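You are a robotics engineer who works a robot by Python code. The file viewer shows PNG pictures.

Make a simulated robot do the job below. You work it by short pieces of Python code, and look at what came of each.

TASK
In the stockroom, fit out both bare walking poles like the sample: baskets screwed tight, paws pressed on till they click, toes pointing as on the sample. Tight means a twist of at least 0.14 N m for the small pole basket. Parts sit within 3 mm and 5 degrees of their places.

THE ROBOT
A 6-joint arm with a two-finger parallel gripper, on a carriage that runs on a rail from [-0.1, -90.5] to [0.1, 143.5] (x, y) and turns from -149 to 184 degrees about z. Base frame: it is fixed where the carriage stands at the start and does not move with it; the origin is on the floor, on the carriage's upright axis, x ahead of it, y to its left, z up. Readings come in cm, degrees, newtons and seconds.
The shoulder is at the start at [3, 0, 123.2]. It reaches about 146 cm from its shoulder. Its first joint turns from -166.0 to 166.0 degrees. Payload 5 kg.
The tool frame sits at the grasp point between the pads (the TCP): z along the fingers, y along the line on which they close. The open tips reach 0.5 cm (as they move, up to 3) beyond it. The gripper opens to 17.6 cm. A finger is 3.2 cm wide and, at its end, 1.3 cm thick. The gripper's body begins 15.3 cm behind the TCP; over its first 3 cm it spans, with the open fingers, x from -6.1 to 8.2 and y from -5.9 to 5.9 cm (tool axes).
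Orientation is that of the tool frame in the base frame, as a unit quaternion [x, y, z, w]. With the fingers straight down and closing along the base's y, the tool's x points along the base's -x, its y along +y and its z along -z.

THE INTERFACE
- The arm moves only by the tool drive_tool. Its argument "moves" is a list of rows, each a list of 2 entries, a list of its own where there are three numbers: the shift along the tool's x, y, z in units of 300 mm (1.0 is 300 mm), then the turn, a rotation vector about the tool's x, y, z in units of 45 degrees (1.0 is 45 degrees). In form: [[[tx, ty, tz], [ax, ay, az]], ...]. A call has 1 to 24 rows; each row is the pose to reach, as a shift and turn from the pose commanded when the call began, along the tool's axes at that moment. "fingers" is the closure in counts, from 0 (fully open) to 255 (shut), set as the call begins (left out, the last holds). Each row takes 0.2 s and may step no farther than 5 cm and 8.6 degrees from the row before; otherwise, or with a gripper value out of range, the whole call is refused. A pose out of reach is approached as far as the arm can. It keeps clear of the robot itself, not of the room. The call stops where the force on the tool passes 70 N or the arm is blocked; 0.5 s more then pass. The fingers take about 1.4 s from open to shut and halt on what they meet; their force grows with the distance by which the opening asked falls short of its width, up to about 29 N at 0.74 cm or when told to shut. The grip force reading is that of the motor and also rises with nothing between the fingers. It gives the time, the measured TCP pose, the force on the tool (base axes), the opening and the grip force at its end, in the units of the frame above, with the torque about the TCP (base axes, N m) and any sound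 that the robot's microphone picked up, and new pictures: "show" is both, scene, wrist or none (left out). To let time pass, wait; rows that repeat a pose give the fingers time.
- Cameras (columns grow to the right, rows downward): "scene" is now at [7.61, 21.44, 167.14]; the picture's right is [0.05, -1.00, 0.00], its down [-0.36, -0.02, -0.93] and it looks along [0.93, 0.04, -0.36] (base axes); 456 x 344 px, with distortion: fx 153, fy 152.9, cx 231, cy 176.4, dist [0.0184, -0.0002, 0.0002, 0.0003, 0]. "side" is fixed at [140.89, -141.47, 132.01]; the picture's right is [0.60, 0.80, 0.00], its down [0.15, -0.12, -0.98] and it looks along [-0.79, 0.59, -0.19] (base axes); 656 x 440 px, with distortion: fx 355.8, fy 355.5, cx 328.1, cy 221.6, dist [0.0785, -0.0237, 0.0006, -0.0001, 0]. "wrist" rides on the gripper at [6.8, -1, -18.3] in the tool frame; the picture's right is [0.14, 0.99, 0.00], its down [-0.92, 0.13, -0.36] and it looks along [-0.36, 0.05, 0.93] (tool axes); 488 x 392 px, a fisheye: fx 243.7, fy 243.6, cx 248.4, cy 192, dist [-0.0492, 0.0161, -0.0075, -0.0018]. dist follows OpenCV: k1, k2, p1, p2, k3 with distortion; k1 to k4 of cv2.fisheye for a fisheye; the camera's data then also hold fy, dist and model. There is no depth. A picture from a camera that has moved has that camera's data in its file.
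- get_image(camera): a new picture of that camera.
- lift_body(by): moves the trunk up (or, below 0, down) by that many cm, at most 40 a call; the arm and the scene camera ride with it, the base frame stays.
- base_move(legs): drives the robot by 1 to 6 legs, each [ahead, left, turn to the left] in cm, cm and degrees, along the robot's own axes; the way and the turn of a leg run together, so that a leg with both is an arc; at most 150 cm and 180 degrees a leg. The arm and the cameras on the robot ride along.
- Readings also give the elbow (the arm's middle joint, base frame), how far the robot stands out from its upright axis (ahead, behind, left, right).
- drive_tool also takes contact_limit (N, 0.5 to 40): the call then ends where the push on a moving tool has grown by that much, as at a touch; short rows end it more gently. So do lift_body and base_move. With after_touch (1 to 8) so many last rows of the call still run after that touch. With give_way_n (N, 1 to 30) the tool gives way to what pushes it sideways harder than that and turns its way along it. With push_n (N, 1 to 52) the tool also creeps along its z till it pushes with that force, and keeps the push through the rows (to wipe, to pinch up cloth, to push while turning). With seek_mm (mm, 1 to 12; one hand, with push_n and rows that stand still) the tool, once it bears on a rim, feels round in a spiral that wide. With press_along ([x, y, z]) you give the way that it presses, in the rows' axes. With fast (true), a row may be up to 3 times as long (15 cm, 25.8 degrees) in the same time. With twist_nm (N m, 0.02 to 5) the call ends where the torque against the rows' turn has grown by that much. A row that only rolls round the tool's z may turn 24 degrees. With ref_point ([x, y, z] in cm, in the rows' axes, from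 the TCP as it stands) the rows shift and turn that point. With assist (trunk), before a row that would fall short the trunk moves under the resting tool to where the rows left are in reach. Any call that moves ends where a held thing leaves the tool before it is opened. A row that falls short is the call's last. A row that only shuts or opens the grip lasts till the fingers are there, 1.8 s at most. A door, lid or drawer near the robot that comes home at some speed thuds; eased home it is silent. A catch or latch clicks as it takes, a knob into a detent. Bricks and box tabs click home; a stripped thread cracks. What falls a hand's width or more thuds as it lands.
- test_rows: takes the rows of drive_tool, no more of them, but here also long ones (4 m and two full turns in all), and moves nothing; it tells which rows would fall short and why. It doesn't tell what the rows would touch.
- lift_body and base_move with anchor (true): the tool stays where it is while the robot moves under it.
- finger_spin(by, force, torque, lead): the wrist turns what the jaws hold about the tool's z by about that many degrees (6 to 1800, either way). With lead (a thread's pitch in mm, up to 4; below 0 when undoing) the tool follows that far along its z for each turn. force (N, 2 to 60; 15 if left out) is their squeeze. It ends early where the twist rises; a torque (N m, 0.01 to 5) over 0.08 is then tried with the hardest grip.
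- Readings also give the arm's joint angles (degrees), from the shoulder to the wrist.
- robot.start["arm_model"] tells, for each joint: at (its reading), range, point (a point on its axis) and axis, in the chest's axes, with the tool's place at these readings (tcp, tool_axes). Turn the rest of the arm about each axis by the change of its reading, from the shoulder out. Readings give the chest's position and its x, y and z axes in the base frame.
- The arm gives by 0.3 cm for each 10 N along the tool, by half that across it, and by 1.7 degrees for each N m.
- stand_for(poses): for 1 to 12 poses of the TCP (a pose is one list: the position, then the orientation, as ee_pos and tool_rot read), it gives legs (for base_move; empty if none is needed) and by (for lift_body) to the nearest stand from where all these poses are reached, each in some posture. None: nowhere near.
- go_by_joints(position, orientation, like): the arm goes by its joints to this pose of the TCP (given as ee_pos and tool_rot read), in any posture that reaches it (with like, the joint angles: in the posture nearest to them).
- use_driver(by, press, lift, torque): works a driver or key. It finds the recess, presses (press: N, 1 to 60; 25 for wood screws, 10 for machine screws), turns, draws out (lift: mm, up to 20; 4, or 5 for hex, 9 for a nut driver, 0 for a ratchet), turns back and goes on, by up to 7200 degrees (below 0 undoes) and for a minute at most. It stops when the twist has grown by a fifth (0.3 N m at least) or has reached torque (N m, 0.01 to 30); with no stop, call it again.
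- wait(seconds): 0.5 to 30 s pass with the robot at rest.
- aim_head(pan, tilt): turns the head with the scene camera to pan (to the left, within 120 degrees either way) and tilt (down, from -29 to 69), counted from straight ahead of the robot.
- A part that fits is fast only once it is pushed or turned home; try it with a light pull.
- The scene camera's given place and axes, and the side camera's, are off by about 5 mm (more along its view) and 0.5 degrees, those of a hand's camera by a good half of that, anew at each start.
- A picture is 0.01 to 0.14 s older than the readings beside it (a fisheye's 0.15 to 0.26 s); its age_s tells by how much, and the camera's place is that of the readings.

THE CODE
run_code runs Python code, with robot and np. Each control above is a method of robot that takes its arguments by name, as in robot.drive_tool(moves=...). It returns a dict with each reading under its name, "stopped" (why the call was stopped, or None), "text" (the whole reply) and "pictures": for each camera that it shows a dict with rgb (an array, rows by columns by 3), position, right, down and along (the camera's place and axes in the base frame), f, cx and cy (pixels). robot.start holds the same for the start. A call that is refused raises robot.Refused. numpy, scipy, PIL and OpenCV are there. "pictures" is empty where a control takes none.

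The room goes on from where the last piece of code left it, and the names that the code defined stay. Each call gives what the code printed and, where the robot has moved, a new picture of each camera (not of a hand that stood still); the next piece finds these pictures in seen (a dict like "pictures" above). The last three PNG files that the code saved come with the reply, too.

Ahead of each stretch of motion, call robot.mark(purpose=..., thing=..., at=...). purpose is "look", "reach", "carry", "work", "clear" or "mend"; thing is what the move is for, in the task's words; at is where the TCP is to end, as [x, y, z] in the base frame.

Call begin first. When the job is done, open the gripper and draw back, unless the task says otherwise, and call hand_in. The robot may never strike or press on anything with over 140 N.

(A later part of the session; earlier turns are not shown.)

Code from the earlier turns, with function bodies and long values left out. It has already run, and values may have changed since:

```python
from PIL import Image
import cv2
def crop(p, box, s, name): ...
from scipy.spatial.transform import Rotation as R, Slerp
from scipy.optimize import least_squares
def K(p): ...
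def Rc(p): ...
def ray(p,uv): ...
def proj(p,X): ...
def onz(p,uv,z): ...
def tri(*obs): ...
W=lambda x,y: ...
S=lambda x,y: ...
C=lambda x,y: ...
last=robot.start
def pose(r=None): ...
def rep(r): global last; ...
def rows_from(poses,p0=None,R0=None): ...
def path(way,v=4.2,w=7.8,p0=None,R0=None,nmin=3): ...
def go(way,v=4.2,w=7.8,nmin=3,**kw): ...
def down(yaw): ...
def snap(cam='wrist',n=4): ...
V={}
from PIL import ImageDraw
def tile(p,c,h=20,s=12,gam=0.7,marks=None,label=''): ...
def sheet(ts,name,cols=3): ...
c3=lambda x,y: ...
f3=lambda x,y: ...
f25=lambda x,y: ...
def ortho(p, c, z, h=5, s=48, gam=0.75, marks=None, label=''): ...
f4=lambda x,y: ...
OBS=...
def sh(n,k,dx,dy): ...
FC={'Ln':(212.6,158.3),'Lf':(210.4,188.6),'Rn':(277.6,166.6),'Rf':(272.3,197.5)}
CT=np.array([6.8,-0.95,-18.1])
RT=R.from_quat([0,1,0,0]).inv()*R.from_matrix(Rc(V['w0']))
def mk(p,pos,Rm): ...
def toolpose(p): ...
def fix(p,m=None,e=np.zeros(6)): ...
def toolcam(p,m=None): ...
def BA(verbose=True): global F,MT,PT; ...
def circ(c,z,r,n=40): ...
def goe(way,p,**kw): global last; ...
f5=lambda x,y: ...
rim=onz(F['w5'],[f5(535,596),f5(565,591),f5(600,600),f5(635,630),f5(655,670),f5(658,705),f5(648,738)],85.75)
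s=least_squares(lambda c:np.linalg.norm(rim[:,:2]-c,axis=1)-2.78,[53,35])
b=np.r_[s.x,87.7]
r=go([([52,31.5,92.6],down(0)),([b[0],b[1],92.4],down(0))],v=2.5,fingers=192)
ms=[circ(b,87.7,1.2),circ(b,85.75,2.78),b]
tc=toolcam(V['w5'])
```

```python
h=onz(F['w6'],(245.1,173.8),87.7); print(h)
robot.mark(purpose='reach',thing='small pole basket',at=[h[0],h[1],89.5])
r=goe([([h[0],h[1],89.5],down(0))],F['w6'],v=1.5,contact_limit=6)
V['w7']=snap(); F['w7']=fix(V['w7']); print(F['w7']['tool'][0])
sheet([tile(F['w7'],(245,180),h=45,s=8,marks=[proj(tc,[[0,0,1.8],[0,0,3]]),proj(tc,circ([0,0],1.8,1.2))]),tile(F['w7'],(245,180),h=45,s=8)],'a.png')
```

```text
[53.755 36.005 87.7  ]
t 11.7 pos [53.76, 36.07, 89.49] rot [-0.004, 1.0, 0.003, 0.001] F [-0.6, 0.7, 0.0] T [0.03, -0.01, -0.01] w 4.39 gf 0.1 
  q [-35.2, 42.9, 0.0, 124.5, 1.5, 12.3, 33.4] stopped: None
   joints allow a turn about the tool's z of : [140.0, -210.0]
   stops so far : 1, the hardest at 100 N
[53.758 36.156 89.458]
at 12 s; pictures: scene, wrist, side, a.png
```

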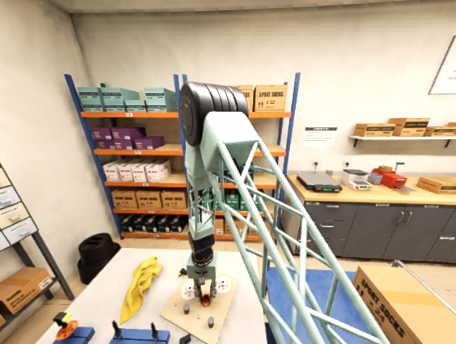

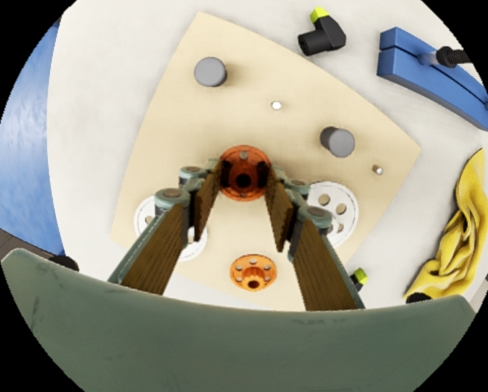

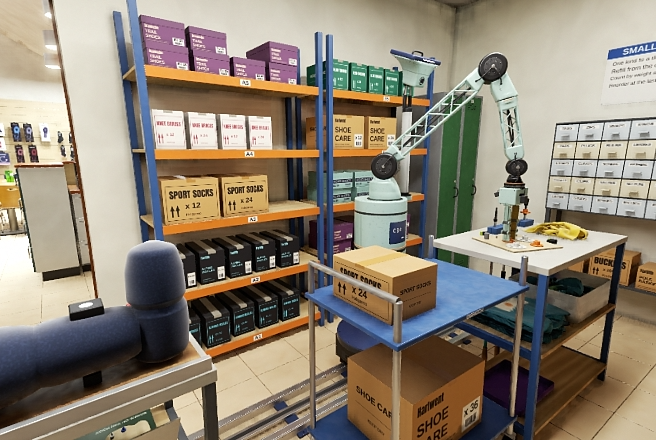

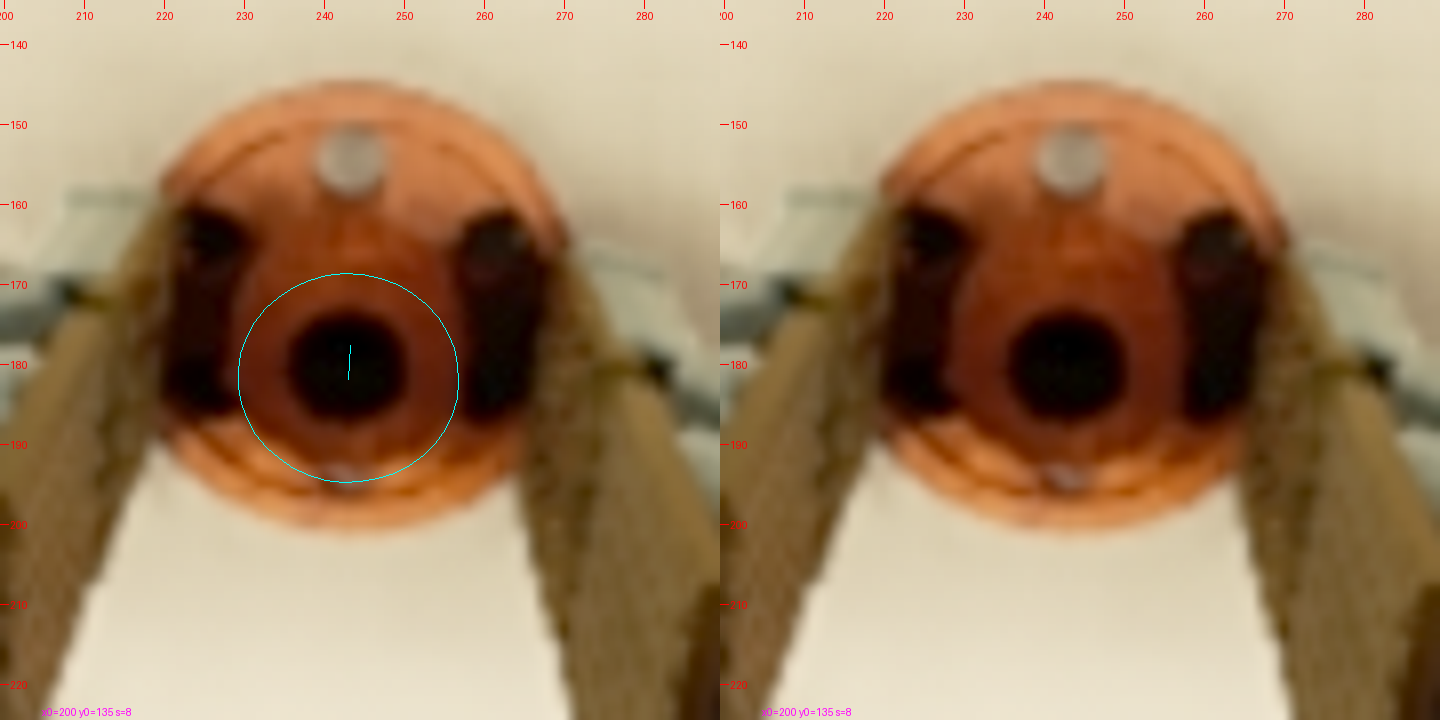

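```python
Z=[[0,0,0],[0,0,0]]
r=rep(robot.drive_tool(moves=[Z],fingers=255))
if 1.8<r['gripper_width']<2.8:
    robot.mark(purpose='carry',thing='small pole basket',at=[38.45,51.25,97.5])
    r=go([([53.3,36.6,94],down(0)),([46,44,104],down(0)),([38.45,51.25,104.3],down(0))])
    V['w8']=snap(); F['w8']=fix(V['w8']); print(F['w8']['tool'][0])
    V['c8']=snap('scene')
    ms=[PT[n] for n in PT]
    sheet([tile(F['w8'],(245,165),h=45,s=8,marks=[proj(F['w8'],m) for m in ms]+[proj(tc,[[0,0,1.8],[0,0,3]])]),tile(F['w8'],(345,165),h=45,s=8,marks=[proj(F['w8'],m) for m in ms])],'a.png')
```

```text
t 12.5 pos [53.75, 36.08, 89.49] rot [-0.004, 1.0, 0.004, 0.001] F [-0.1, 0.5, -0.1] T [0.0, 0.01, -0.03] w 2.54 gf 28.2 
  q [-35.2, 42.9, 0.0, 124.6, 1.7, 12.2, 33.2] stopped: None
   mean force : [0.11, 0.3, 0.12]
   joints allow a turn about the tool's z of : [140.0, -210.0]
   stops so far : 1, the hardest at 100 N
t 14.8 pos [38.7, 51.37, 104.13] rot [0.002, 1.0, -0.001, 0.002] F [-0.7, -0.6, 0.4] T [0.03, 0.04, -0.01] w 2.54 gf 28.7 
  q [-55.3, 30.3, 0.0, 121.9, -0.6, 27.9, 56.0] stopped: None
   joints allow a turn about the tool's z of : [110.0, -220.0]
   stops so far : 1, the hardest at 100 N
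[ 38.828  51.442 104.173]
at 15 s; pictures: scene, wrist, side, a.png
```

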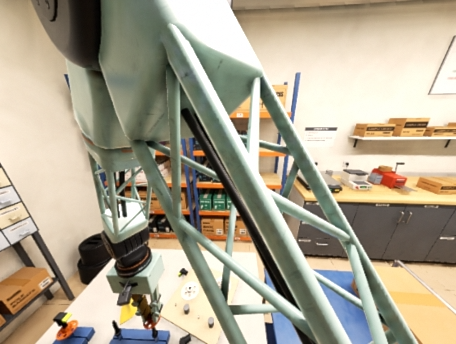

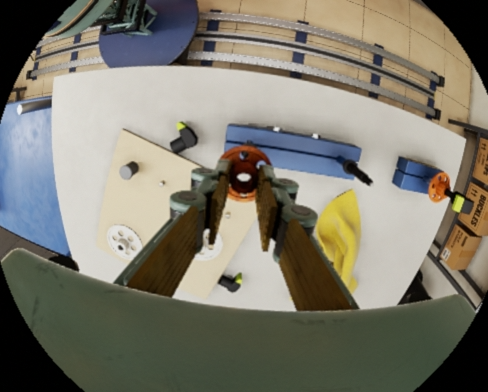

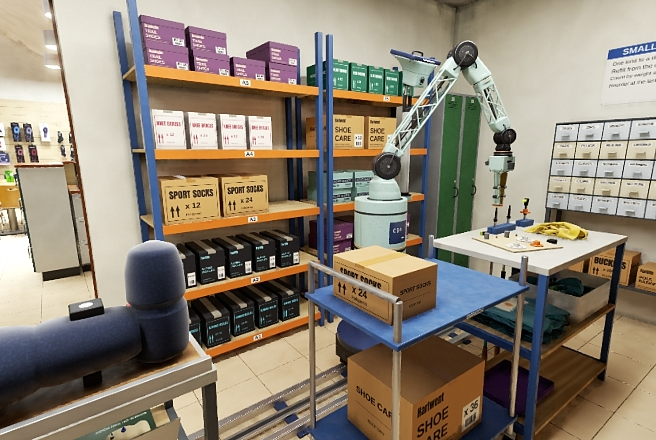

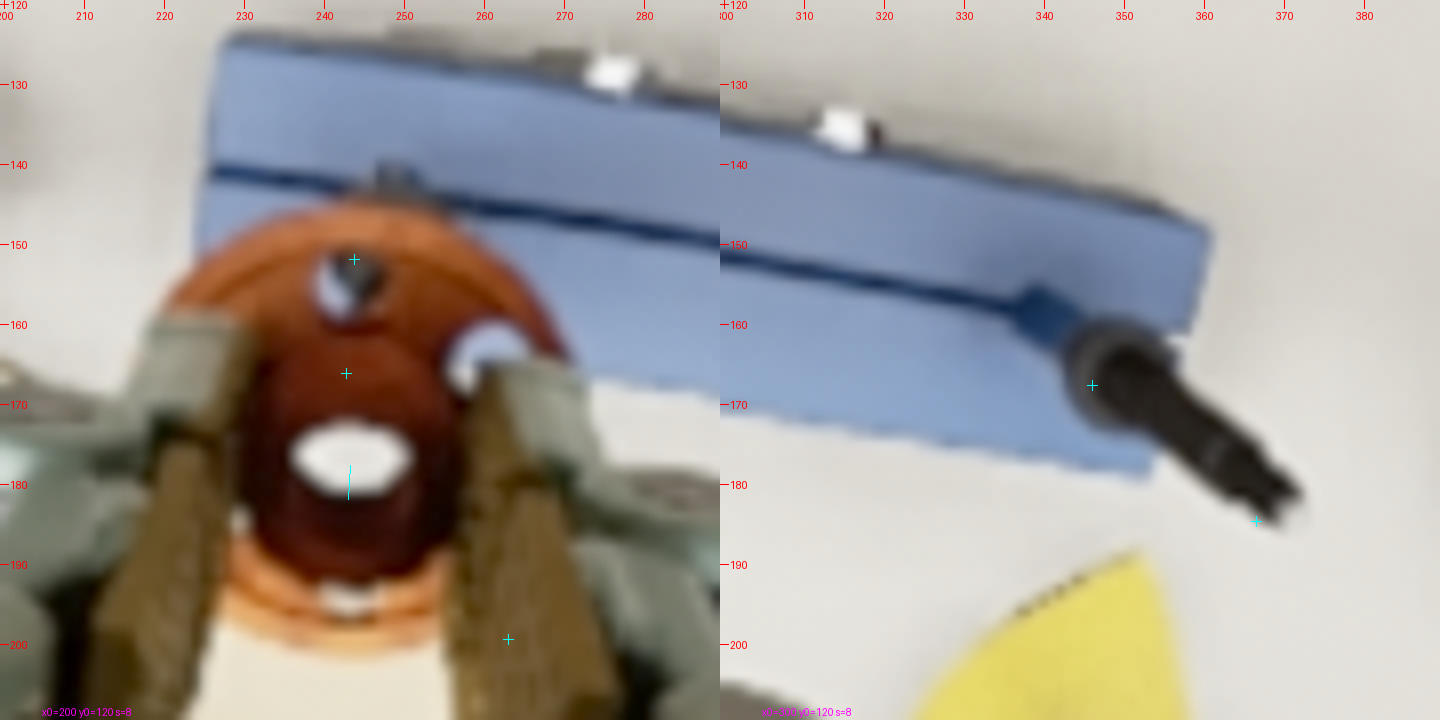

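```python
def fix(p,m=None,e=np.zeros(7)):
    m=MT if m is None else m
    t,Q=toolpose(p); Q=Q*R.from_rotvec(np.radians(e[3:6])); t=t+e[:3]
    J=R.from_euler('z',e[6],degrees=True); o=p.get('sh',np.array([3,0,0.])); t=o+J.apply(t-o); Q=J*Q
    q=mk(p,t+Q.apply(CT+m[:3]),Q*RT*R.from_rotvec(np.radians(m[3:]))); q['tool']=(t,Q); return q
SE=np.array([.1,.1,.1,.12,.12,.12,.2])
def BA(verbose=True):
    global MT,PT
    vs=sorted({k for o in OBS.values() for k in o}); ns=[n for n in OBS if len(OBS[n])>1]
    X0=[tri(*[(V[k],uv) for k,uv in OBS[n].items()])[0] for n in ns]
    def un(x): return x[:6],x[6:8],x[8:8+7*len(vs)].reshape(-1,7),x[8+7*len(vs):].reshape(-1,3)
    idx={k:([i for i,n in enumerate(ns) if k in OBS[n]],np.array([OBS[n][k] for n in ns if k in OBS[n]])) for k in vs}
    def res(x):
        m,fg,E,X=un(x)
        r=[m/[.3,.3,.4,.3,.3,.3],(fg-[1.5,2.9])/[.15,.15],(E/SE).ravel()]
        tc=toolcam(V['w4'],m); hw=5.89/2
        for n,(sx,sy) in dict(Ln=(1,-1),Lf=(-1,-1),Rn=(1,1),Rf=(-1,1)).items():
            r.append((proj(tc,[sx*fg[0],sy*hw,fg[1]])-FC[n])/[.5,1.0])
        for k,e in zip(vs,E): r.append(((proj(fix(V[k],m,e),X[idx[k][0]])-idx[k][1])/.45).ravel())
        return np.concatenate(r)
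    s=least_squares(res,np.r_[MT,1.5,2.9,np.zeros(7*len(vs)),np.ravel(X0)],loss='soft_l1',f_scale=2,max_nfev=15)
    m,fg,E,X=un(s.x); sd=un(np.sqrt(np.diag(np.linalg.inv(s.jac.T@s.jac))))
    MT=m; F.update({k:fix(V[k],m,e) for k,e in zip(vs,E)}); PT=dict(zip(ns,X))
    print('mount',m,'sd',sd[0],'finger',fg,'cost',round(s.cost,1))
    for k,e in zip(vs,E): print(k,e)
    for n,x3,d in zip(ns,X,sd[3]):
        if verbose: print(n,x3,d.round(2),{k:np.round(proj(F[k],x3)-uv,1).tolist() for k,uv in OBS[n].items() if np.linalg.norm(proj(F[k],x3)-uv)>.8})
def track(k,names=None,h=7,sr=8,thr=0.9,maxang=22):
    p=F.get(k) or fix(V[k]); out={}
    for n in names or PT:
        X=PT[n]; u=proj(p,X)
        if not(20<u[0]<468 and 20<u[1]<300): continue
        un=lambda v:v/np.linalg.norm(v)
        c=[(np.degrees(np.arccos(np.clip(un(F[j]['position']-X)@un(p['position']-X),-1,1))),j) for j in OBS[n] if j!=k]
        ang,j=min(c)
        if ang>maxang: continue
        Xr=onz(F[j],OBS[n][j],X[2]); u=proj(p,Xr); S_=4
        g=np.arange(-h*S_,h*S_+1)/S_; U,Vv=np.meshgrid(u[0]+g,u[1]+g)
        uv=proj(F[j],onz(p,np.c_[U.ravel(),Vv.ravel()],X[2])).astype(np.float32).reshape(*U.shape,2)
        T=cv2.remap(F[j]['rgb'],uv[...,0],uv[...,1],cv2.INTER_CUBIC)
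        g=np.arange(-(h+sr)*S_,(h+sr)*S_+1)/S_; U,Vv=np.meshgrid(u[0]+g,u[1]+g)
        I=cv2.remap(p['rgb'],U.astype(np.float32),Vv.astype(np.float32),cv2.INTER_CUBIC)
        M=cv2.matchTemplate(I,T,cv2.TM_CCOEFF_NORMED); _,mx,_,l=cv2.minMaxLoc(M)
        d=np.array(l)/S_-sr
        if mx>thr: out[n]=tuple(u+d)
        print(' ',n,j,round(ang),round(mx,2),d,'' if mx>thr else 'x',end=';')
    print(); return out
def locate(k,obs):
    ns=list(obs); X=np.array([PT[n] for n in ns]); U=np.array([obs[n] for n in ns])
    s=least_squares(lambda e:np.r_[e/SE,((proj(fix(V[k],None,e),X)-U)/.5).ravel()],np.zeros(7),loss='soft_l1',f_scale=2)
    F[k]=fix(V[k],None,s.x); rs=(proj(F[k],X)-U).reshape(-1,2)
    for n,u,e in zip(ns,U,rs):
        if np.linalg.norm(e)<1.5: OBS[n][k]=tuple(u)
    print(k,'e',s.x,'res',dict(zip(ns,np.linalg.norm(rs,axis=1).round(1).tolist())),'\n tool',F[k]['tool'][0],'z axis',F[k]['tool'][1].apply([0,0,1]))
# add clamp landmarks
OBS['gapL']={'w1':(101,179),'w2':(132.8,165.3),'w3':f3(570,150),'w4':f4(1110,139),'w5':f5(1085,247)}
OBS['sh']={'w0':(247.7,270),'w2':(350,205.7),'w3':(424.5,195)}
BA(False)
for k in('w6','w7','w8'):
    F[k]=fix(V[k]); locate(k,track(k,[n for n in PT if n not in('b1',)]))
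BA()
```

```text
mount [ 0.079  0.437 -0.111 -0.057  0.07   0.128] sd [0.108 0.069 0.201 0.243 0.149 0.161] finger [1.486 2.919] cost 21.6
w0 [ 0.002 -0.052  0.021  0.096 -0.047 -0.023  0.014]
w1 [ 0.006 -0.069 -0.01   0.073  0.06  -0.02  -0.094]
w2 [-0.012  0.154 -0.006 -0.053 -0.016  0.075  0.115]
w3 [ 0.004  0.035 -0.001 -0.164 -0.001  0.026 -0.006]
w4 [-0.031  0.038  0.044 -0.055  0.066  0.064  0.022]
w5 [ 0.031 -0.085 -0.048  0.087 -0.072 -0.112 -0.049]
  bc1 w5 11 0.94 [1.75 0.25] ;  bc2 w4 4 0.94 [2.  0.5] ;  g1 w5 14 0.57 [ 3. -4.] x;  g2 w4 8 0.56 [ 8. -8.] x;  wh1 w4 7 0.72 [7.25 0.25] x;  wh2 w5 12 0.31 [-6.5  6. ] x;  b2 w4 9 0.99 [1.5 0. ] ;  colA w4 8 0.87 [ 1.25 -1.  ] x;  peg2 w4 5 0.93 [1.75 1.  ] ;  gapL w4 8 0.95 [2.25 0.75] ;
w6 e [-0.057 -0.114 -0.07   0.069 -0.029 -0.048 -0.083] res {'bc1': 0.2, 'bc2': 0.3, 'b2': 0.3, 'peg2': 0.5, 'gapL': 0.5} 
 tool [53.661 35.7   92.291] z axis [-0.006 -0.011 -1.   ]
  bc2 w4 3 0.93 [ 3.5  -0.75] ;  g1 w5 15 0.72 [ 5.75 -4.  ] x;  g2 w4 5 0.76 [1.75 1.  ] x;  wh1 w4 5 0.77 [-1.    1.75] x;  wh2 w3 12 0.35 [ 5.  -7.5] x;  b2 w6 4 0.99 [ 3.25 -0.75] ;  colA w4 9 0.96 [ 1.75 -2.5 ] ;  peg2 w4 2 0.95 [ 3.  -0.5] ;  gapL w6 4 0.99 [ 3.   -0.75] ;
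w7 e [ 0.023 -0.07  -0.062  0.124 -0.007 -0.03  -0.245] res {'bc2': 1.0, 'b2': 0.6, 'colA': 1.2, 'peg2': 0.8, 'gapL': 0.7} 
 tool [53.934 35.869 89.396] z axis [ 0.     0.004 -1.   ]
  bc1 w3 1 0.99 [ 4.   -2.25] ;  bc2 w3 3 0.41 [-0.75 -8.  ] x;  tc w3 3 0.93 [2.75 0.25] ;  g1 w3 1 0.99 [ 3.75 -2.25] ;  g2 w2 17 0.47 [-5.5  -0.25] x;  wh1 w3 2 0.26 [ 2.5  -0.25] x;  wh2 w3 1 0.74 [ 3.  -2.5] x;  b2 w1 18 0.26 [ 3.25 -7.75] x;  tipA w3 4 0.6 [0.5  6.75] x;  tipB w3 6 0.99 [ 3.75 -0.5 ] ;  colA w3 3 0.59 [7.25 8.  ] x;  peg2 w3 2 0.26 [ 5.75 -1.5 ] x;  gapL w3 3 0.97 [ 4.25 -2.  ] ;  sh w3 4 0.92 [ 2.75 -0.75] ;
w8 e [ 0.056 -0.323  0.069  0.399 -0.102 -0.217 -0.191] res {'bc1': 0.8, 'tc': 0.7, 'g1': 0.2, 'tipB': 0.8, 'gapL': 0.4, 'sh': 0.5} 
 tool [ 39.053  50.998 104.242] z axis [ 0.005 -0.01  -1.   ]
mount [ 0.089  0.432 -0.097 -0.093  0.079  0.109] sd [0.104 0.065 0.201 0.229 0.138 0.159] finger [1.486 2.922] cost 40.3
w0 [ 0.009 -0.029 -0.003  0.061 -0.036 -0.027  0.002]
w1 [-0.005 -0.048 -0.019  0.018  0.066  0.003 -0.062]
w2 [-0.023  0.197  0.005 -0.121  0.003  0.099  0.154]
w3 [-0.005  0.073  0.007 -0.288  0.002  0.049  0.047]
w4 [-0.034  0.101  0.054 -0.109  0.064  0.108  0.11 ]
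w5 [ 0.031 -0.013 -0.026  0.029 -0.035 -0.054  0.036]
w6 [-0.053 -0.033 -0.046  0.024 -0.002  0.006 -0.002]
w7 [ 0.035 -0.015 -0.035  0.081  0.002 -0.001 -0.147]
w8 [ 0.045 -0.274  0.068  0.282 -0.081 -0.201 -0.143]
b1 [51.652 31.223 87.758] [0.13 0.11 0.27] {}
bc1 [38.24  29.579 85.188] [0.1  0.1  0.26] {}
bc2 [47.389 55.663 85.236] [0.13 0.11 0.25] {'w3': [0.3, 0.9]}
tc [27.362 99.213 84.403] [0.23 0.22 0.39] {}
g1 [44.804 32.069 88.417] [0.1  0.09 0.25] {}
g2 [48.887 43.709 88.388] [0.12 0.1  0.24] {}
wh1 [57.428 44.782 87.689] [0.14 0.1  0.25] {}
wh2 [60.993 28.797 87.773] [0.19 0.12 0.31] {}
b2 [65.395 38.664 87.748] [0.2  0.11 0.28] {}
tipA [38.27  51.392 99.104] [0.11 0.08 0.22] {}
tipB [38.366 65.374 98.9  ] [0.13 0.09 0.24] {}
colA [38.26  51.337 92.264] [0.11 0.09 0.22] {}
peg2 [50.963 49.453 86.521] [0.13 0.12 0.26] {}
colB [38.144 65.36  92.62 ] [0.2  0.11 0.39] {}
gapL [38.312 47.986 87.88 ] [0.11 0.09 0.23] {}
sh [38.318 84.385 94.687] [0.18 0.14 0.29] {}
at 15 s; pictures: none, as the robot has not moved
```

```python
def intool(k,X): t,Q=F[k]['tool']; return Q.inv().apply(np.array(X)-t)
tc=toolcam(V['w8'])
print(F['w8']['tool'][0]); print('tip',intool('w8',PT['tipA']),'collar',intool('w8',PT['colA']))
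print('base px',proj(F['w8'],[38.28,51.37,87.9]))
print('bore top',onz(tc,(243.2,180.2),1.8),'bottom',onz(tc,(243.6,174.2),4.0),'disc',onz(tc,(243.5,172.8),3.7))
sheet([tile(V['c8'],(150,322),h=22,s=14),tile(F['w8'],(245,170),h=38,s=8,gam=.5,marks=[proj(F['w8'],circ(PT['colA'],92.26,.95)),proj(F['w8'],circ(PT['colA'],87.9,.55))])],'a.png')
```

```text
[ 39.001  51.078 104.242]
tip [0.757 0.353 5.132] collar [ 0.8    0.351 11.971]
base px [248.611 144.164]
bore top [ 0.163 -0.008  1.8  ] bottom [0.028 0.008 4.   ] disc [ 0.256 -0.027  3.7  ]
at 15 s; pictures: a.png
```

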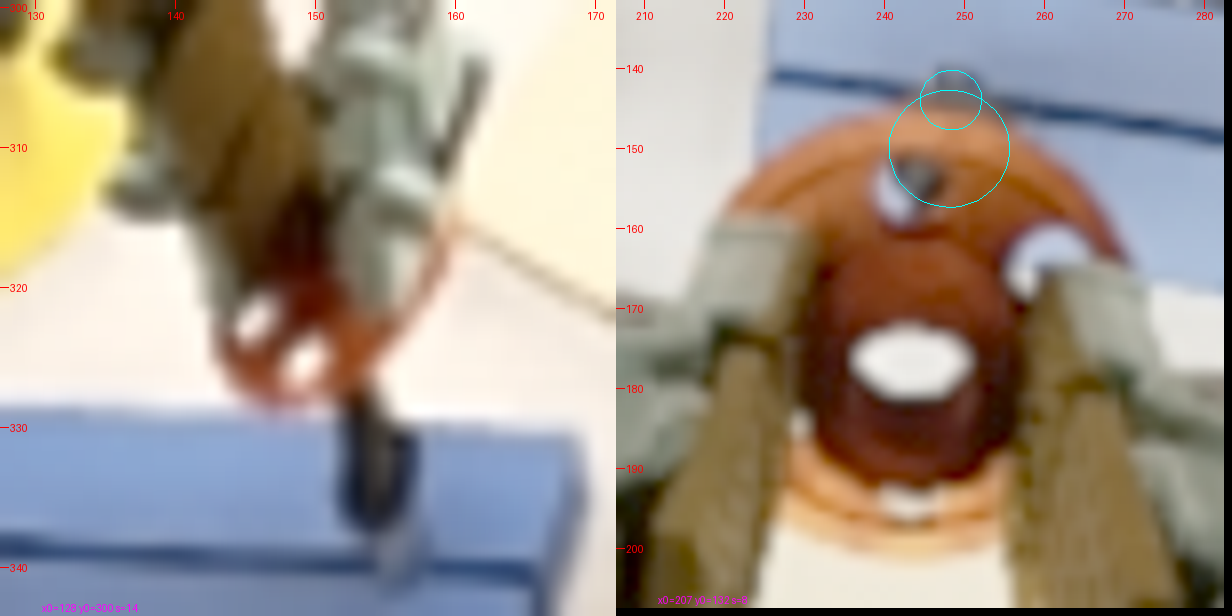

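```python
def rel(rows,**kw):
    mv=[[(np.array(r_[:3],float)/30).tolist(),(np.array(r_[3:6] if len(r_)>3 else [0,0,0],float)/45).tolist()] for r_ in rows]
    return rep(robot.drive_tool(moves=mv,**kw))
def look(k,names=None,**kw):
    V[k]=snap(); F[k]=fix(V[k]); o=track(k,names or [n for n in PT if n not in GONE],**kw)
    if len(o)>=2: locate(k,o)
GONE={'b1'}
r=rel([[.4,.22,.2],[.63,.35,.7],[.63,.35,1.3]],contact_limit=5)
look('w9'); print('tip',intool('w9',PT['tipA']),'collar',intool('w9',PT['colA']))
sheet([tile(F['w9'],(245,170),h=38,s=8,gam=.5,marks=[proj(F['w9'],PT['tipA']),proj(F['w9'],circ(PT['colA'],92.26,.95))]),tile(F['w9'],(245,170),h=38,s=8,gam=.5)],'a.png')
```

```text
t 15.8 pos [37.97, 51.84, 103.03] rot [0.001, 1.0, 0.0, 0.001] F [-0.5, 0.2, 0.5] T [0.01, -0.02, 0.02] w 2.54 gf 28.4 
  q [-55.9, 31.2, 0.0, 122.3, -0.2, 26.4, 56.2] stopped: None
   joints allow a turn about the tool's z of : [110.0, -230.0]
   stops so far : 1, the hardest at 100 N
  bc1 w3 1 0.99 [ 1.75 -0.25] ;  bc2 w3 3 0.3 [ 3. -8.] x;  tc w8 1 0.99 [-0.25  0.  ] ;  g1 w3 1 1.0 [ 1.   -0.75] ;  g2 w2 16 0.5 [-8. -8.] x;  wh1 w3 2 0.26 [ 0.5 -1. ] x;  wh2 w3 2 0.76 [ 1.   -0.75] x;  b2 w1 17 0.65 [-8.  8.] x;  tipA w3 3 0.53 [-8.  8.] x;  tipB w8 2 0.99 [ 1.  -0.5] ;  colA w3 2 0.44 [-7.   6.5] x;  peg2 w3 2 0.34 [-8.  8.] x;  gapL w3 2 0.88 [ 0.5  -0.75] x;  sh w8 1 0.98 [-0.25 -0.25] ;
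w9 e [-0.026 -0.099  0.082  0.017  0.016 -0.031 -0.038] res {'bc1': 0.8, 'tc': 0.3, 'g1': 0.3, 'tipB': 0.3, 'sh': 0.7} 
 tool [ 38.121  51.722 103.136] z axis [ 0.001 -0.001 -1.   ]
tip [-0.144 -0.326  4.033] collar [-0.125 -0.376 10.872]
at 16 s; pictures: scene, wrist, side, a.png
```

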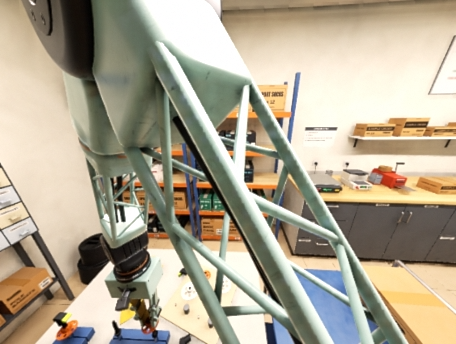

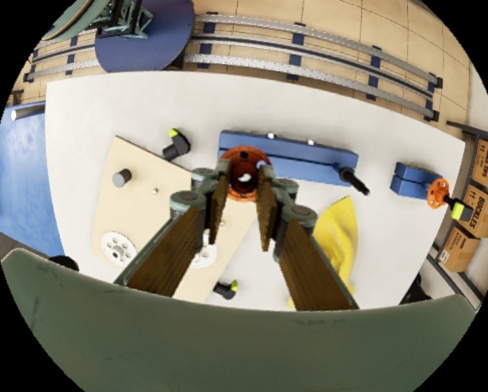

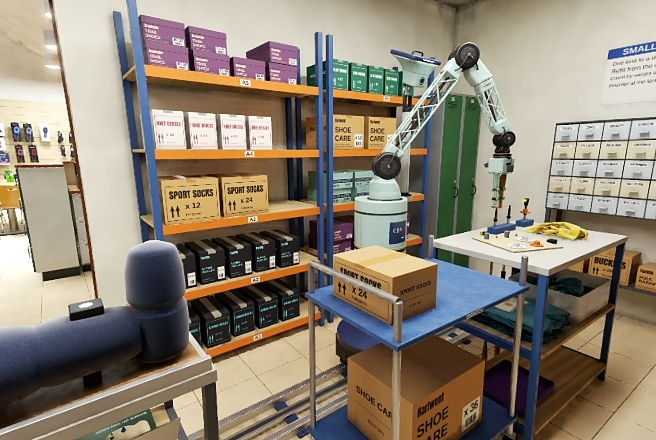

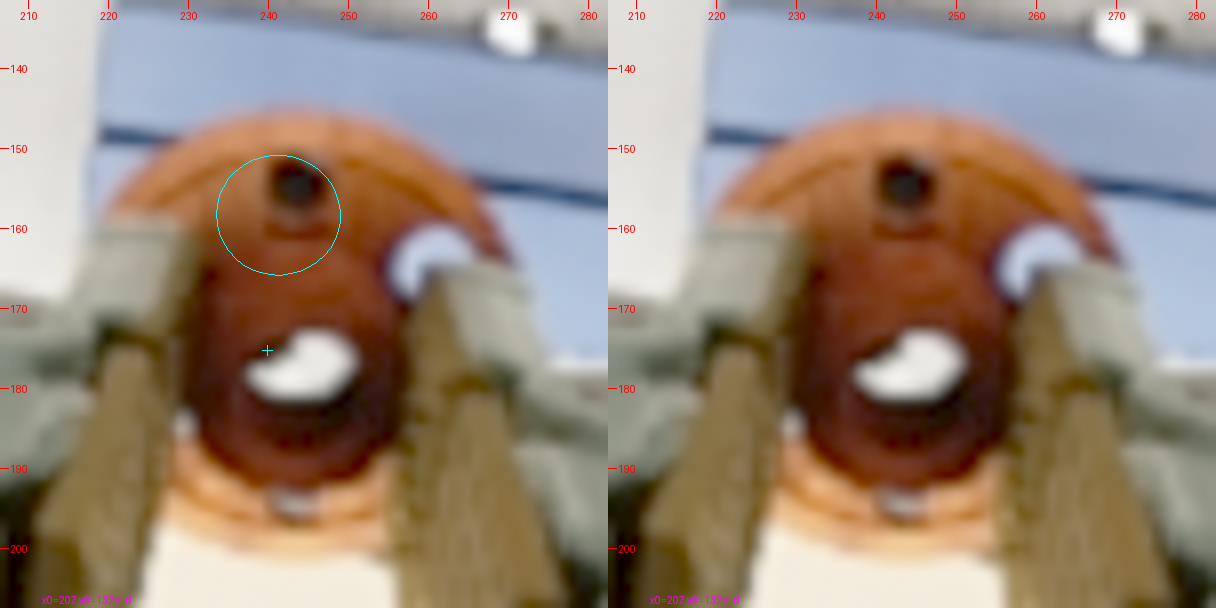

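```python
r=rep(robot.wait(seconds=0.5))
look('w10'); print('tip',intool('w10',PT['tipA']),'collar',intool('w10',PT['colA']))
sheet([tile(F['w10'],(245,170),h=38,s=8,gam=.5,marks=[proj(F['w10'],PT['tipA']),proj(F['w10'],circ(PT['colA'],92.26,.95))]),tile(F['w10'],(245,170),h=38,s=8,gam=.5)],'a.png')
```

```text
t 16.3 pos [37.96, 51.83, 103.03] rot [0.001, 1.0, 0.0, 0.001] F [-0.5, 0.4, -0.1] T [0.0, 0.02, 0.01] w 2.54 gf 28.7 
  q [-55.9, 31.2, 0.0, 122.3, -0.2, 26.4, 56.2] stopped: None
   mean force : [-0.02, 0.03, 0.25]
   stops so far : 1, the hardest at 100 N
  bc1 w9 0 1.0 [0.5 0. ] ;  bc2 w3 3 0.3 [ 3.25 -8.  ] x;  tc w9 0 1.0 [0.5 0. ] ;  g1 w9 0 1.0 [0.75 0.25] ;  g2 w2 16 0.49 [-8. -8.] x;  wh1 w3 2 0.27 [ 0.5 -0.5] x;  wh2 w3 2 0.77 [ 1.   -0.25] x;  b2 w1 17 0.65 [-8.  8.] x;  tipA w3 3 0.52 [-8.  8.] x;  tipB w9 0 1.0 [1.75 0.  ] ;  colA w3 2 0.44 [-7.25  6.5 ] x;  peg2 w3 2 0.32 [-8.  8.] x;  gapL w3 2 0.87 [ 0.5  -0.75] x;  sh w9 0 0.99 [ 0.75 -0.25] ;
w10 e [-0.037 -0.132 -0.015  0.002  0.024 -0.024 -0.074] res {'bc1': 0.5, 'tc': 0.4, 'g1': 0.4, 'tipB': 0.6, 'sh': 0.7} 
 tool [ 38.134  51.661 103.039] z axis [ 0.001 -0.001 -1.   ]
tip [-0.131 -0.266  3.936] collar [-0.112 -0.318 10.775]
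at 16 s; pictures: scene, wrist, side, a.png
```

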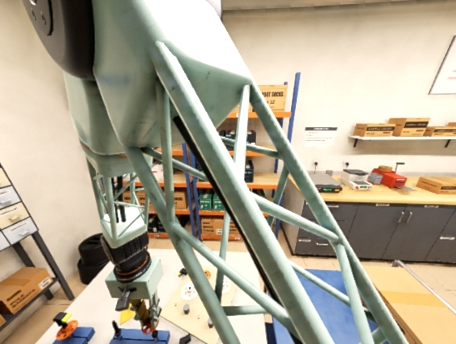

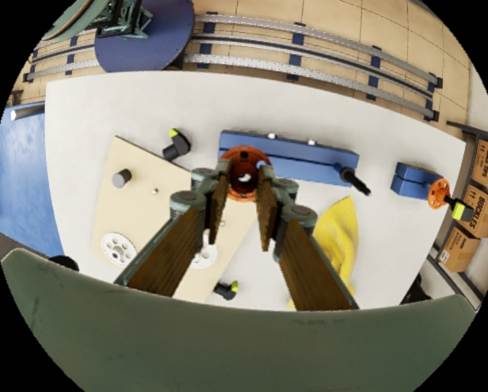

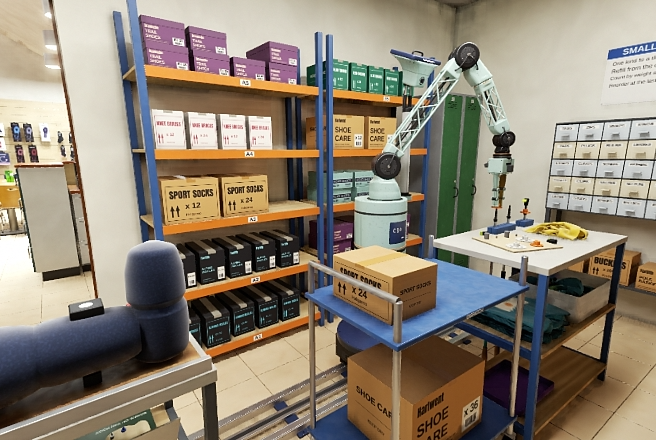

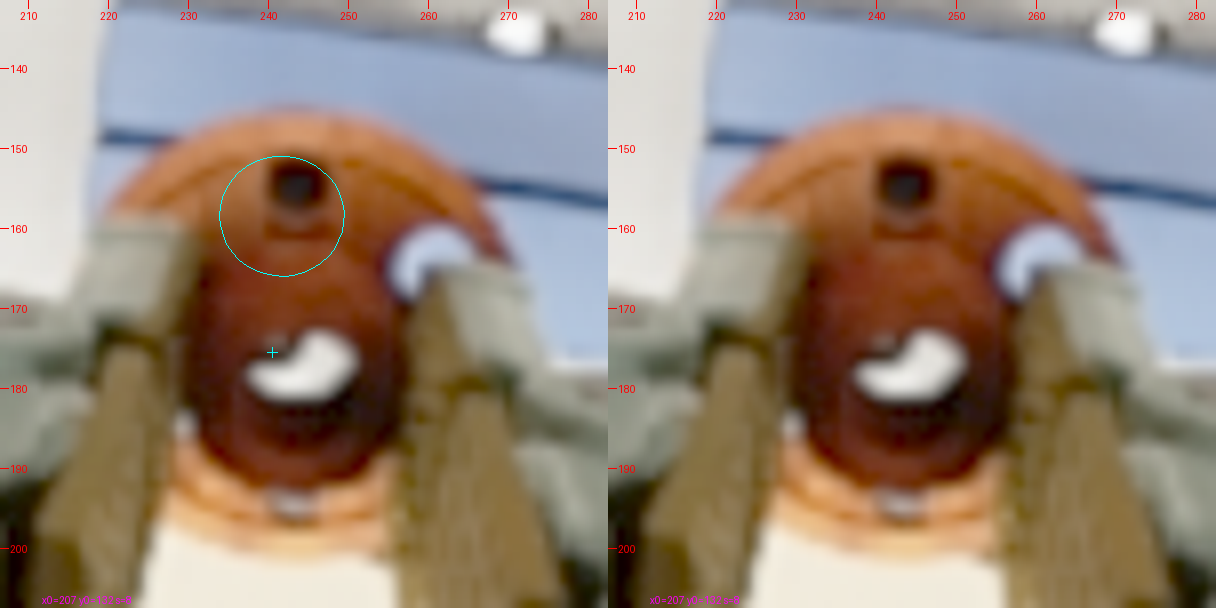

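```python
r=rel([[-.17,-.22,.15]]+[[-.17,-.22,z] for z in np.arange(0.6,6.7,.5)],contact_limit=5)
print(r['text'])
look('w11'); print('tip',intool('w11',PT['tipA']),'collar',intool('w11',PT['colA']))
V['s11']=snap('side');V['c11']=snap('scene')
sheet([tile(F['w11'],(245,175),h=38,s=6,gam=.5),tile(V['s11'],(500,215),h=25,s=9),tile(V['c11'],(152,322),h=22,s=10)],'a.png')
```

```text
t 19.6 pos [38.32, 51.41, 97.57] rot [0.001, 1.0, 0.0, 0.001] F [0.0, 0.9, 1.0] T [0.01, -0.04, 0.03] w 2.54 gf 28.7 
  q [-55.6, 35.8, 0.0, 123.7, -0.1, 20.5, 55.8] stopped: stopped in row 14: the force on the tool changed by as much as was asked; the commanded pose now lies on the row's line, as far along as the tool got
   joints allow a turn about the tool's z of : [110.0, -230.0]
   stops so far : 1, the hardest at 100 N
   stopped in row 14 : the force on the tool changed by as much as was asked; the commanded pose now lies on the row's line, as far along as the tool got
time: 19.6
ee_pos: [38.32, 51.41, 97.57]
tool_rot: [0.001, 1.0, 0.0, 0.001]
force: [0.0, 0.9, 1.0]
ft_torque: [0.01, -0.04, 0.03]
gripper_width: 2.54
grip_force: 28.7
joint angles: [-55.6, 35.8, 0.0, 123.7, -0.1, 20.5, 55.8]
elbow: [26.37, 34.17, 173.06]
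joints allow a turn about the tool's z of: [110.0, -230.0]
trunk travel left (down, up): [-19.9, 15.1]
robot x, y, heading: [-0.26, -0.04, -0.3]
stands out: [45.0, 24.7, 166.5, 113.5]
chest position: [0.03, -0.02, 123.26]
chest axes: [[1.0, 0.0, -0.0001], [0.0, 1.0, 0.0001], [0.0001, -0.0001, 1.0]]
head pan, tilt: [2.6, 21.3]
stops so far: 1, the hardest at 100 N
stopped in row 14: the force on the tool changed by as much as was asked; the commanded pose now lies on the row's line, as far along as the tool got
  bc1 w9 4 0.99 [1.  0.5] ;  bc2 w3 6 -0.08 [-1. -1.] x;  g1 w10 5 1.0 [1.   0.75] ;  g2 w2 15 0.16 [ 8.   -6.25] x;  wh1 w3 7 0.42 [1.5 0.5] x;  wh2 w3 7 0.79 [1. 0.] x;  tipA w3 7 0.82 [1.   2.25] x;  tipB w10 8 0.99 [1.5  0.75] ;  colA w3 4 0.58 [-8. -4.] x;  peg2 w3 6 0.67 [-8.   -0.75] x;  gapL w3 2 0.87 [0.75 0.  ] x;  sh w10 6 0.87 [1.  0.5] x;
w11 e [-0.082 -0.168 -0.061  0.068  0.023 -0.001 -0.045] res {'bc1': 0.9, 'g1': 0.5, 'tipB': 0.3} 
 tool [38.301 51.323 97.487] z axis [ 0.001 -0.001 -1.   ]
tip [ 0.03   0.068 -1.617] collar [0.046 0.017 5.222]
at 20 s; pictures: scene, wrist, side, a.png
```

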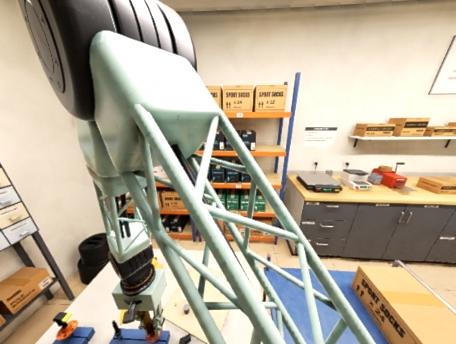

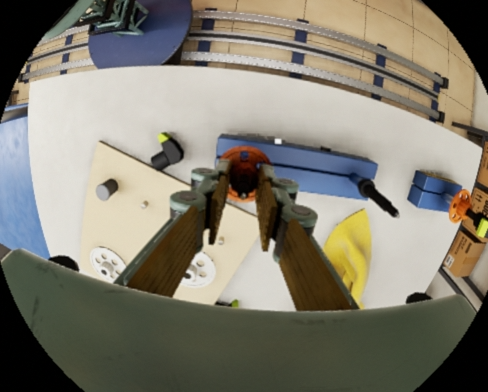

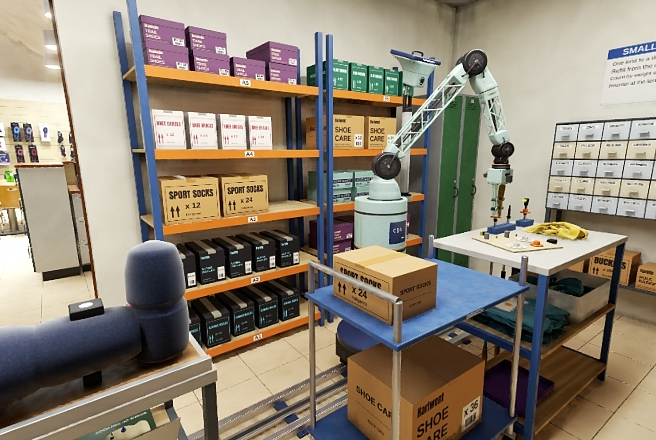

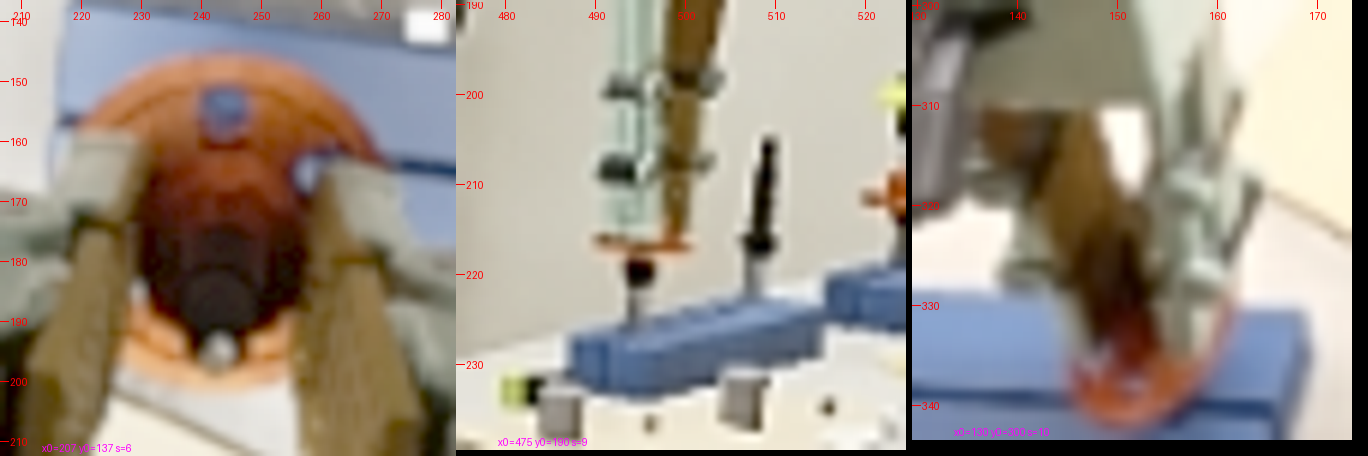

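```python
def vert(p,c,z0,z1,hw=1.6,s=70,gam=.45):
    d=np.array(c[:2])-p['position'][:2]; d/=np.linalg.norm(d); n=np.array([d[1],-d[0]])
    zz,aa=np.meshgrid(z1-(np.arange(int((z1-z0)*s))+.5)/s,(np.arange(int(2*hw*s))+.5)/s-hw,indexing='ij')
    X=np.c_[c[0]+aa.ravel()*n[0],c[1]+aa.ravel()*n[1],zz.ravel()]
    uv=proj(p,X).astype(np.float32).reshape(*zz.shape,2)
    a=(255*(p['rgb']/255.)**gam).astype(np.uint8)
    im=Image.fromarray(cv2.remap(a,uv[...,0],uv[...,1],cv2.INTER_LANCZOS4)); dr=ImageDraw.Draw(im)
    for z in range(int(np.ceil(z0)),int(z1)+1): Y=(z1-z)*s; dr.line([0,Y,8,Y],fill='red'); dr.text((10,Y-5),str(z),fill='red')
    for a in range(-int(hw),int(hw)+1): X_=(a+hw)*s; dr.line([X_,0,X_,8],fill='red')
    return im
sheet([vert(F[k],PT['colA'],90,100) for k in('w4','w5','w6')]+[vert(F['w11'],PT['tipB'],90,100),vert(F['w10'],PT['tipB'],90,100)],'a.png',5)
sheet([vert(F[k],PT['sh'],90,102,hw=3.5,s=50) for k in('w0','w2','w10','w11')],'b.png',4)
```

```text
at 20 s; pictures: a.png, b.png
```

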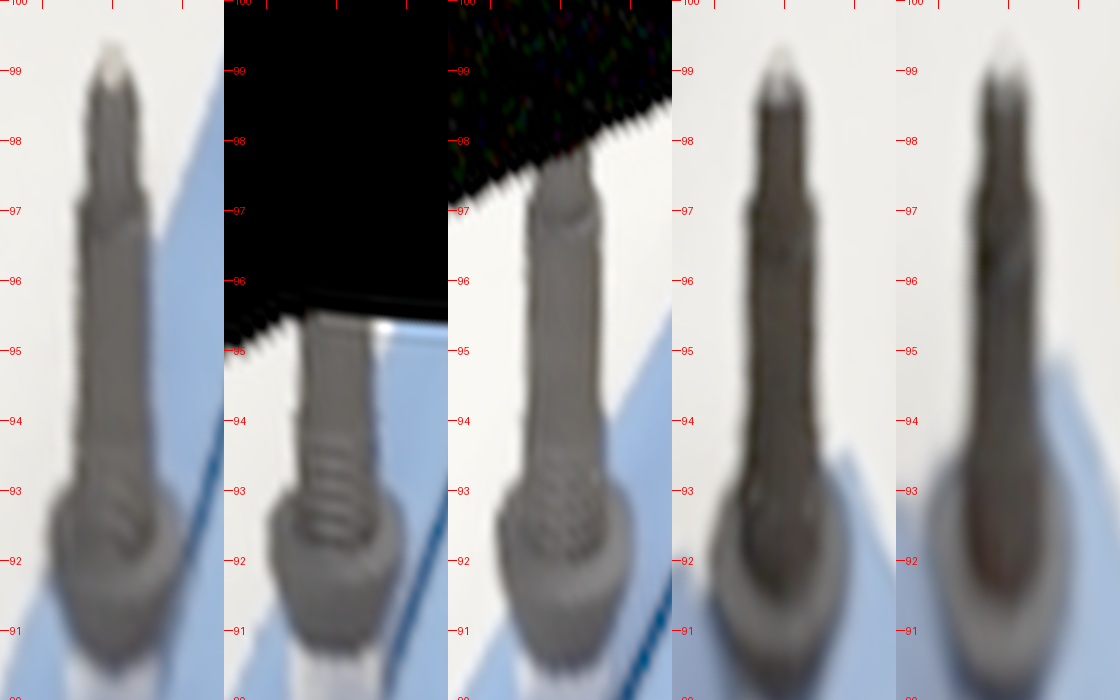

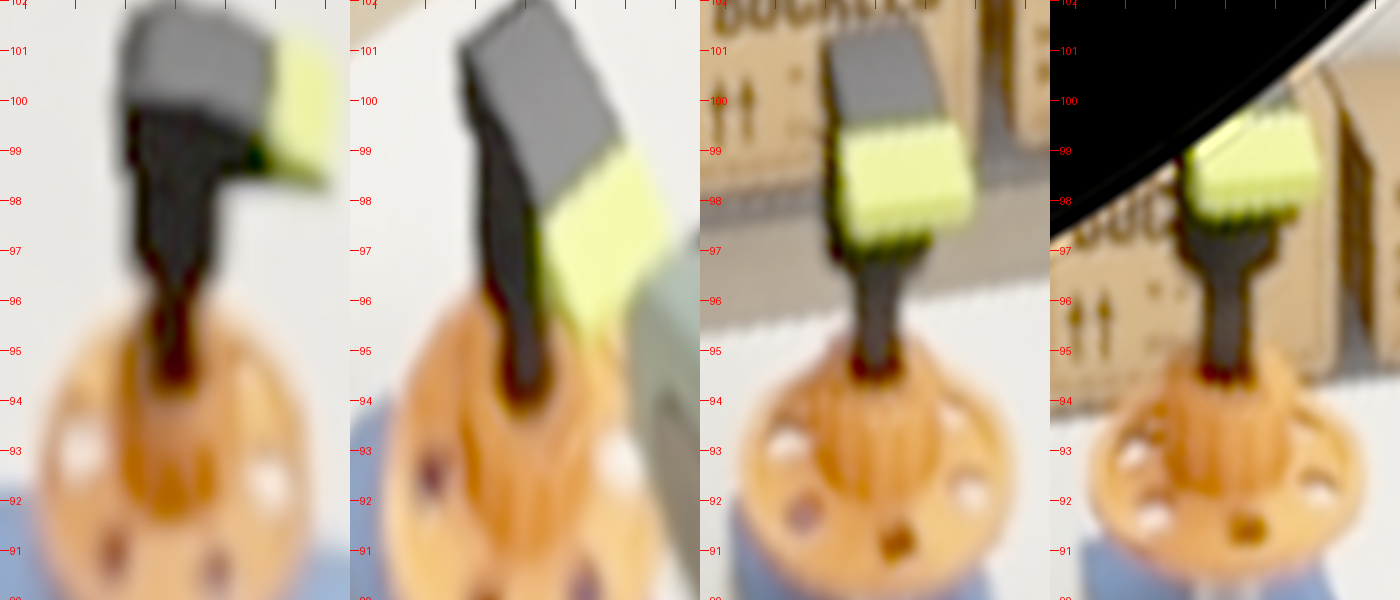

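```python
robot.mark(purpose='work',thing='small pole basket',at=[38.3,51.4,96.4])
r=rep(robot.finger_spin(by=360,force=15,torque=0.2,lead=3))
look('w12'); print('tip',intool('w12',PT['tipA']),'collar',intool('w12',PT['colA']))
V['s12']=snap('side');V['c12']=snap('scene')
sheet([tile(F['w12'],(245,175),h=38,s=6,gam=.5),tile(V['s12'],(500,215),h=25,s=9),tile(V['c12'],(152,322),h=22,s=10)],'a.png')
```

```text
t 38.6 pos [38.17, 51.51, 97.18] rot [0.005, 1.0, 0.0, -0.002] F [1.0, 0.2, -1.0] T [-0.01, 0.02, 0.01] w 3.89 gf 0.0 
  q [-55.6, 36.1, 0.0, 123.6, 0.6, 20.5, 55.6] stopped: None
   mean force : [-0.79, -0.28, 0.13]
   stops so far : 1, the hardest at 100 N
   fingers rolled : 360.0
   strokes : 4
  bc1 w11 0 0.99 [0.75 1.  ] ;  bc2 w3 6 0.11 [-8.   -3.75] x;  g1 w11 0 1.0 [0.75 1.  ] ;  g2 w2 15 0.31 [-3.25  4.75] x;  wh1 w3 7 0.99 [1.  0.5] ;  wh2 w3 7 0.7 [1.5 0.5] x;  tipA w3 7 0.87 [0.25 2.  ] x;  tipB w11 0 0.99 [1.75 0.5 ] ;  colA w3 4 0.44 [-8.    1.25] x;  peg2 w3 6 0.95 [ 0.75 -0.25] ;  gapL w3 2 0.75 [-0.5   0.75] x;
w12 e [-0.077 -0.095 -0.061  0.038 -0.003  0.039 -0.058] res {'bc1': 1.3, 'g1': 0.6, 'wh1': 0.2, 'tipB': 0.7, 'peg2': 0.9} 
 tool [38.18  51.348 97.175] z axis [-0.005 -0.001 -1.   ]
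tip [-0.08   0.043 -1.929] collar [-0.103 -0.003  4.91 ]
at 39 s; pictures: scene, wrist, side, a.png
```

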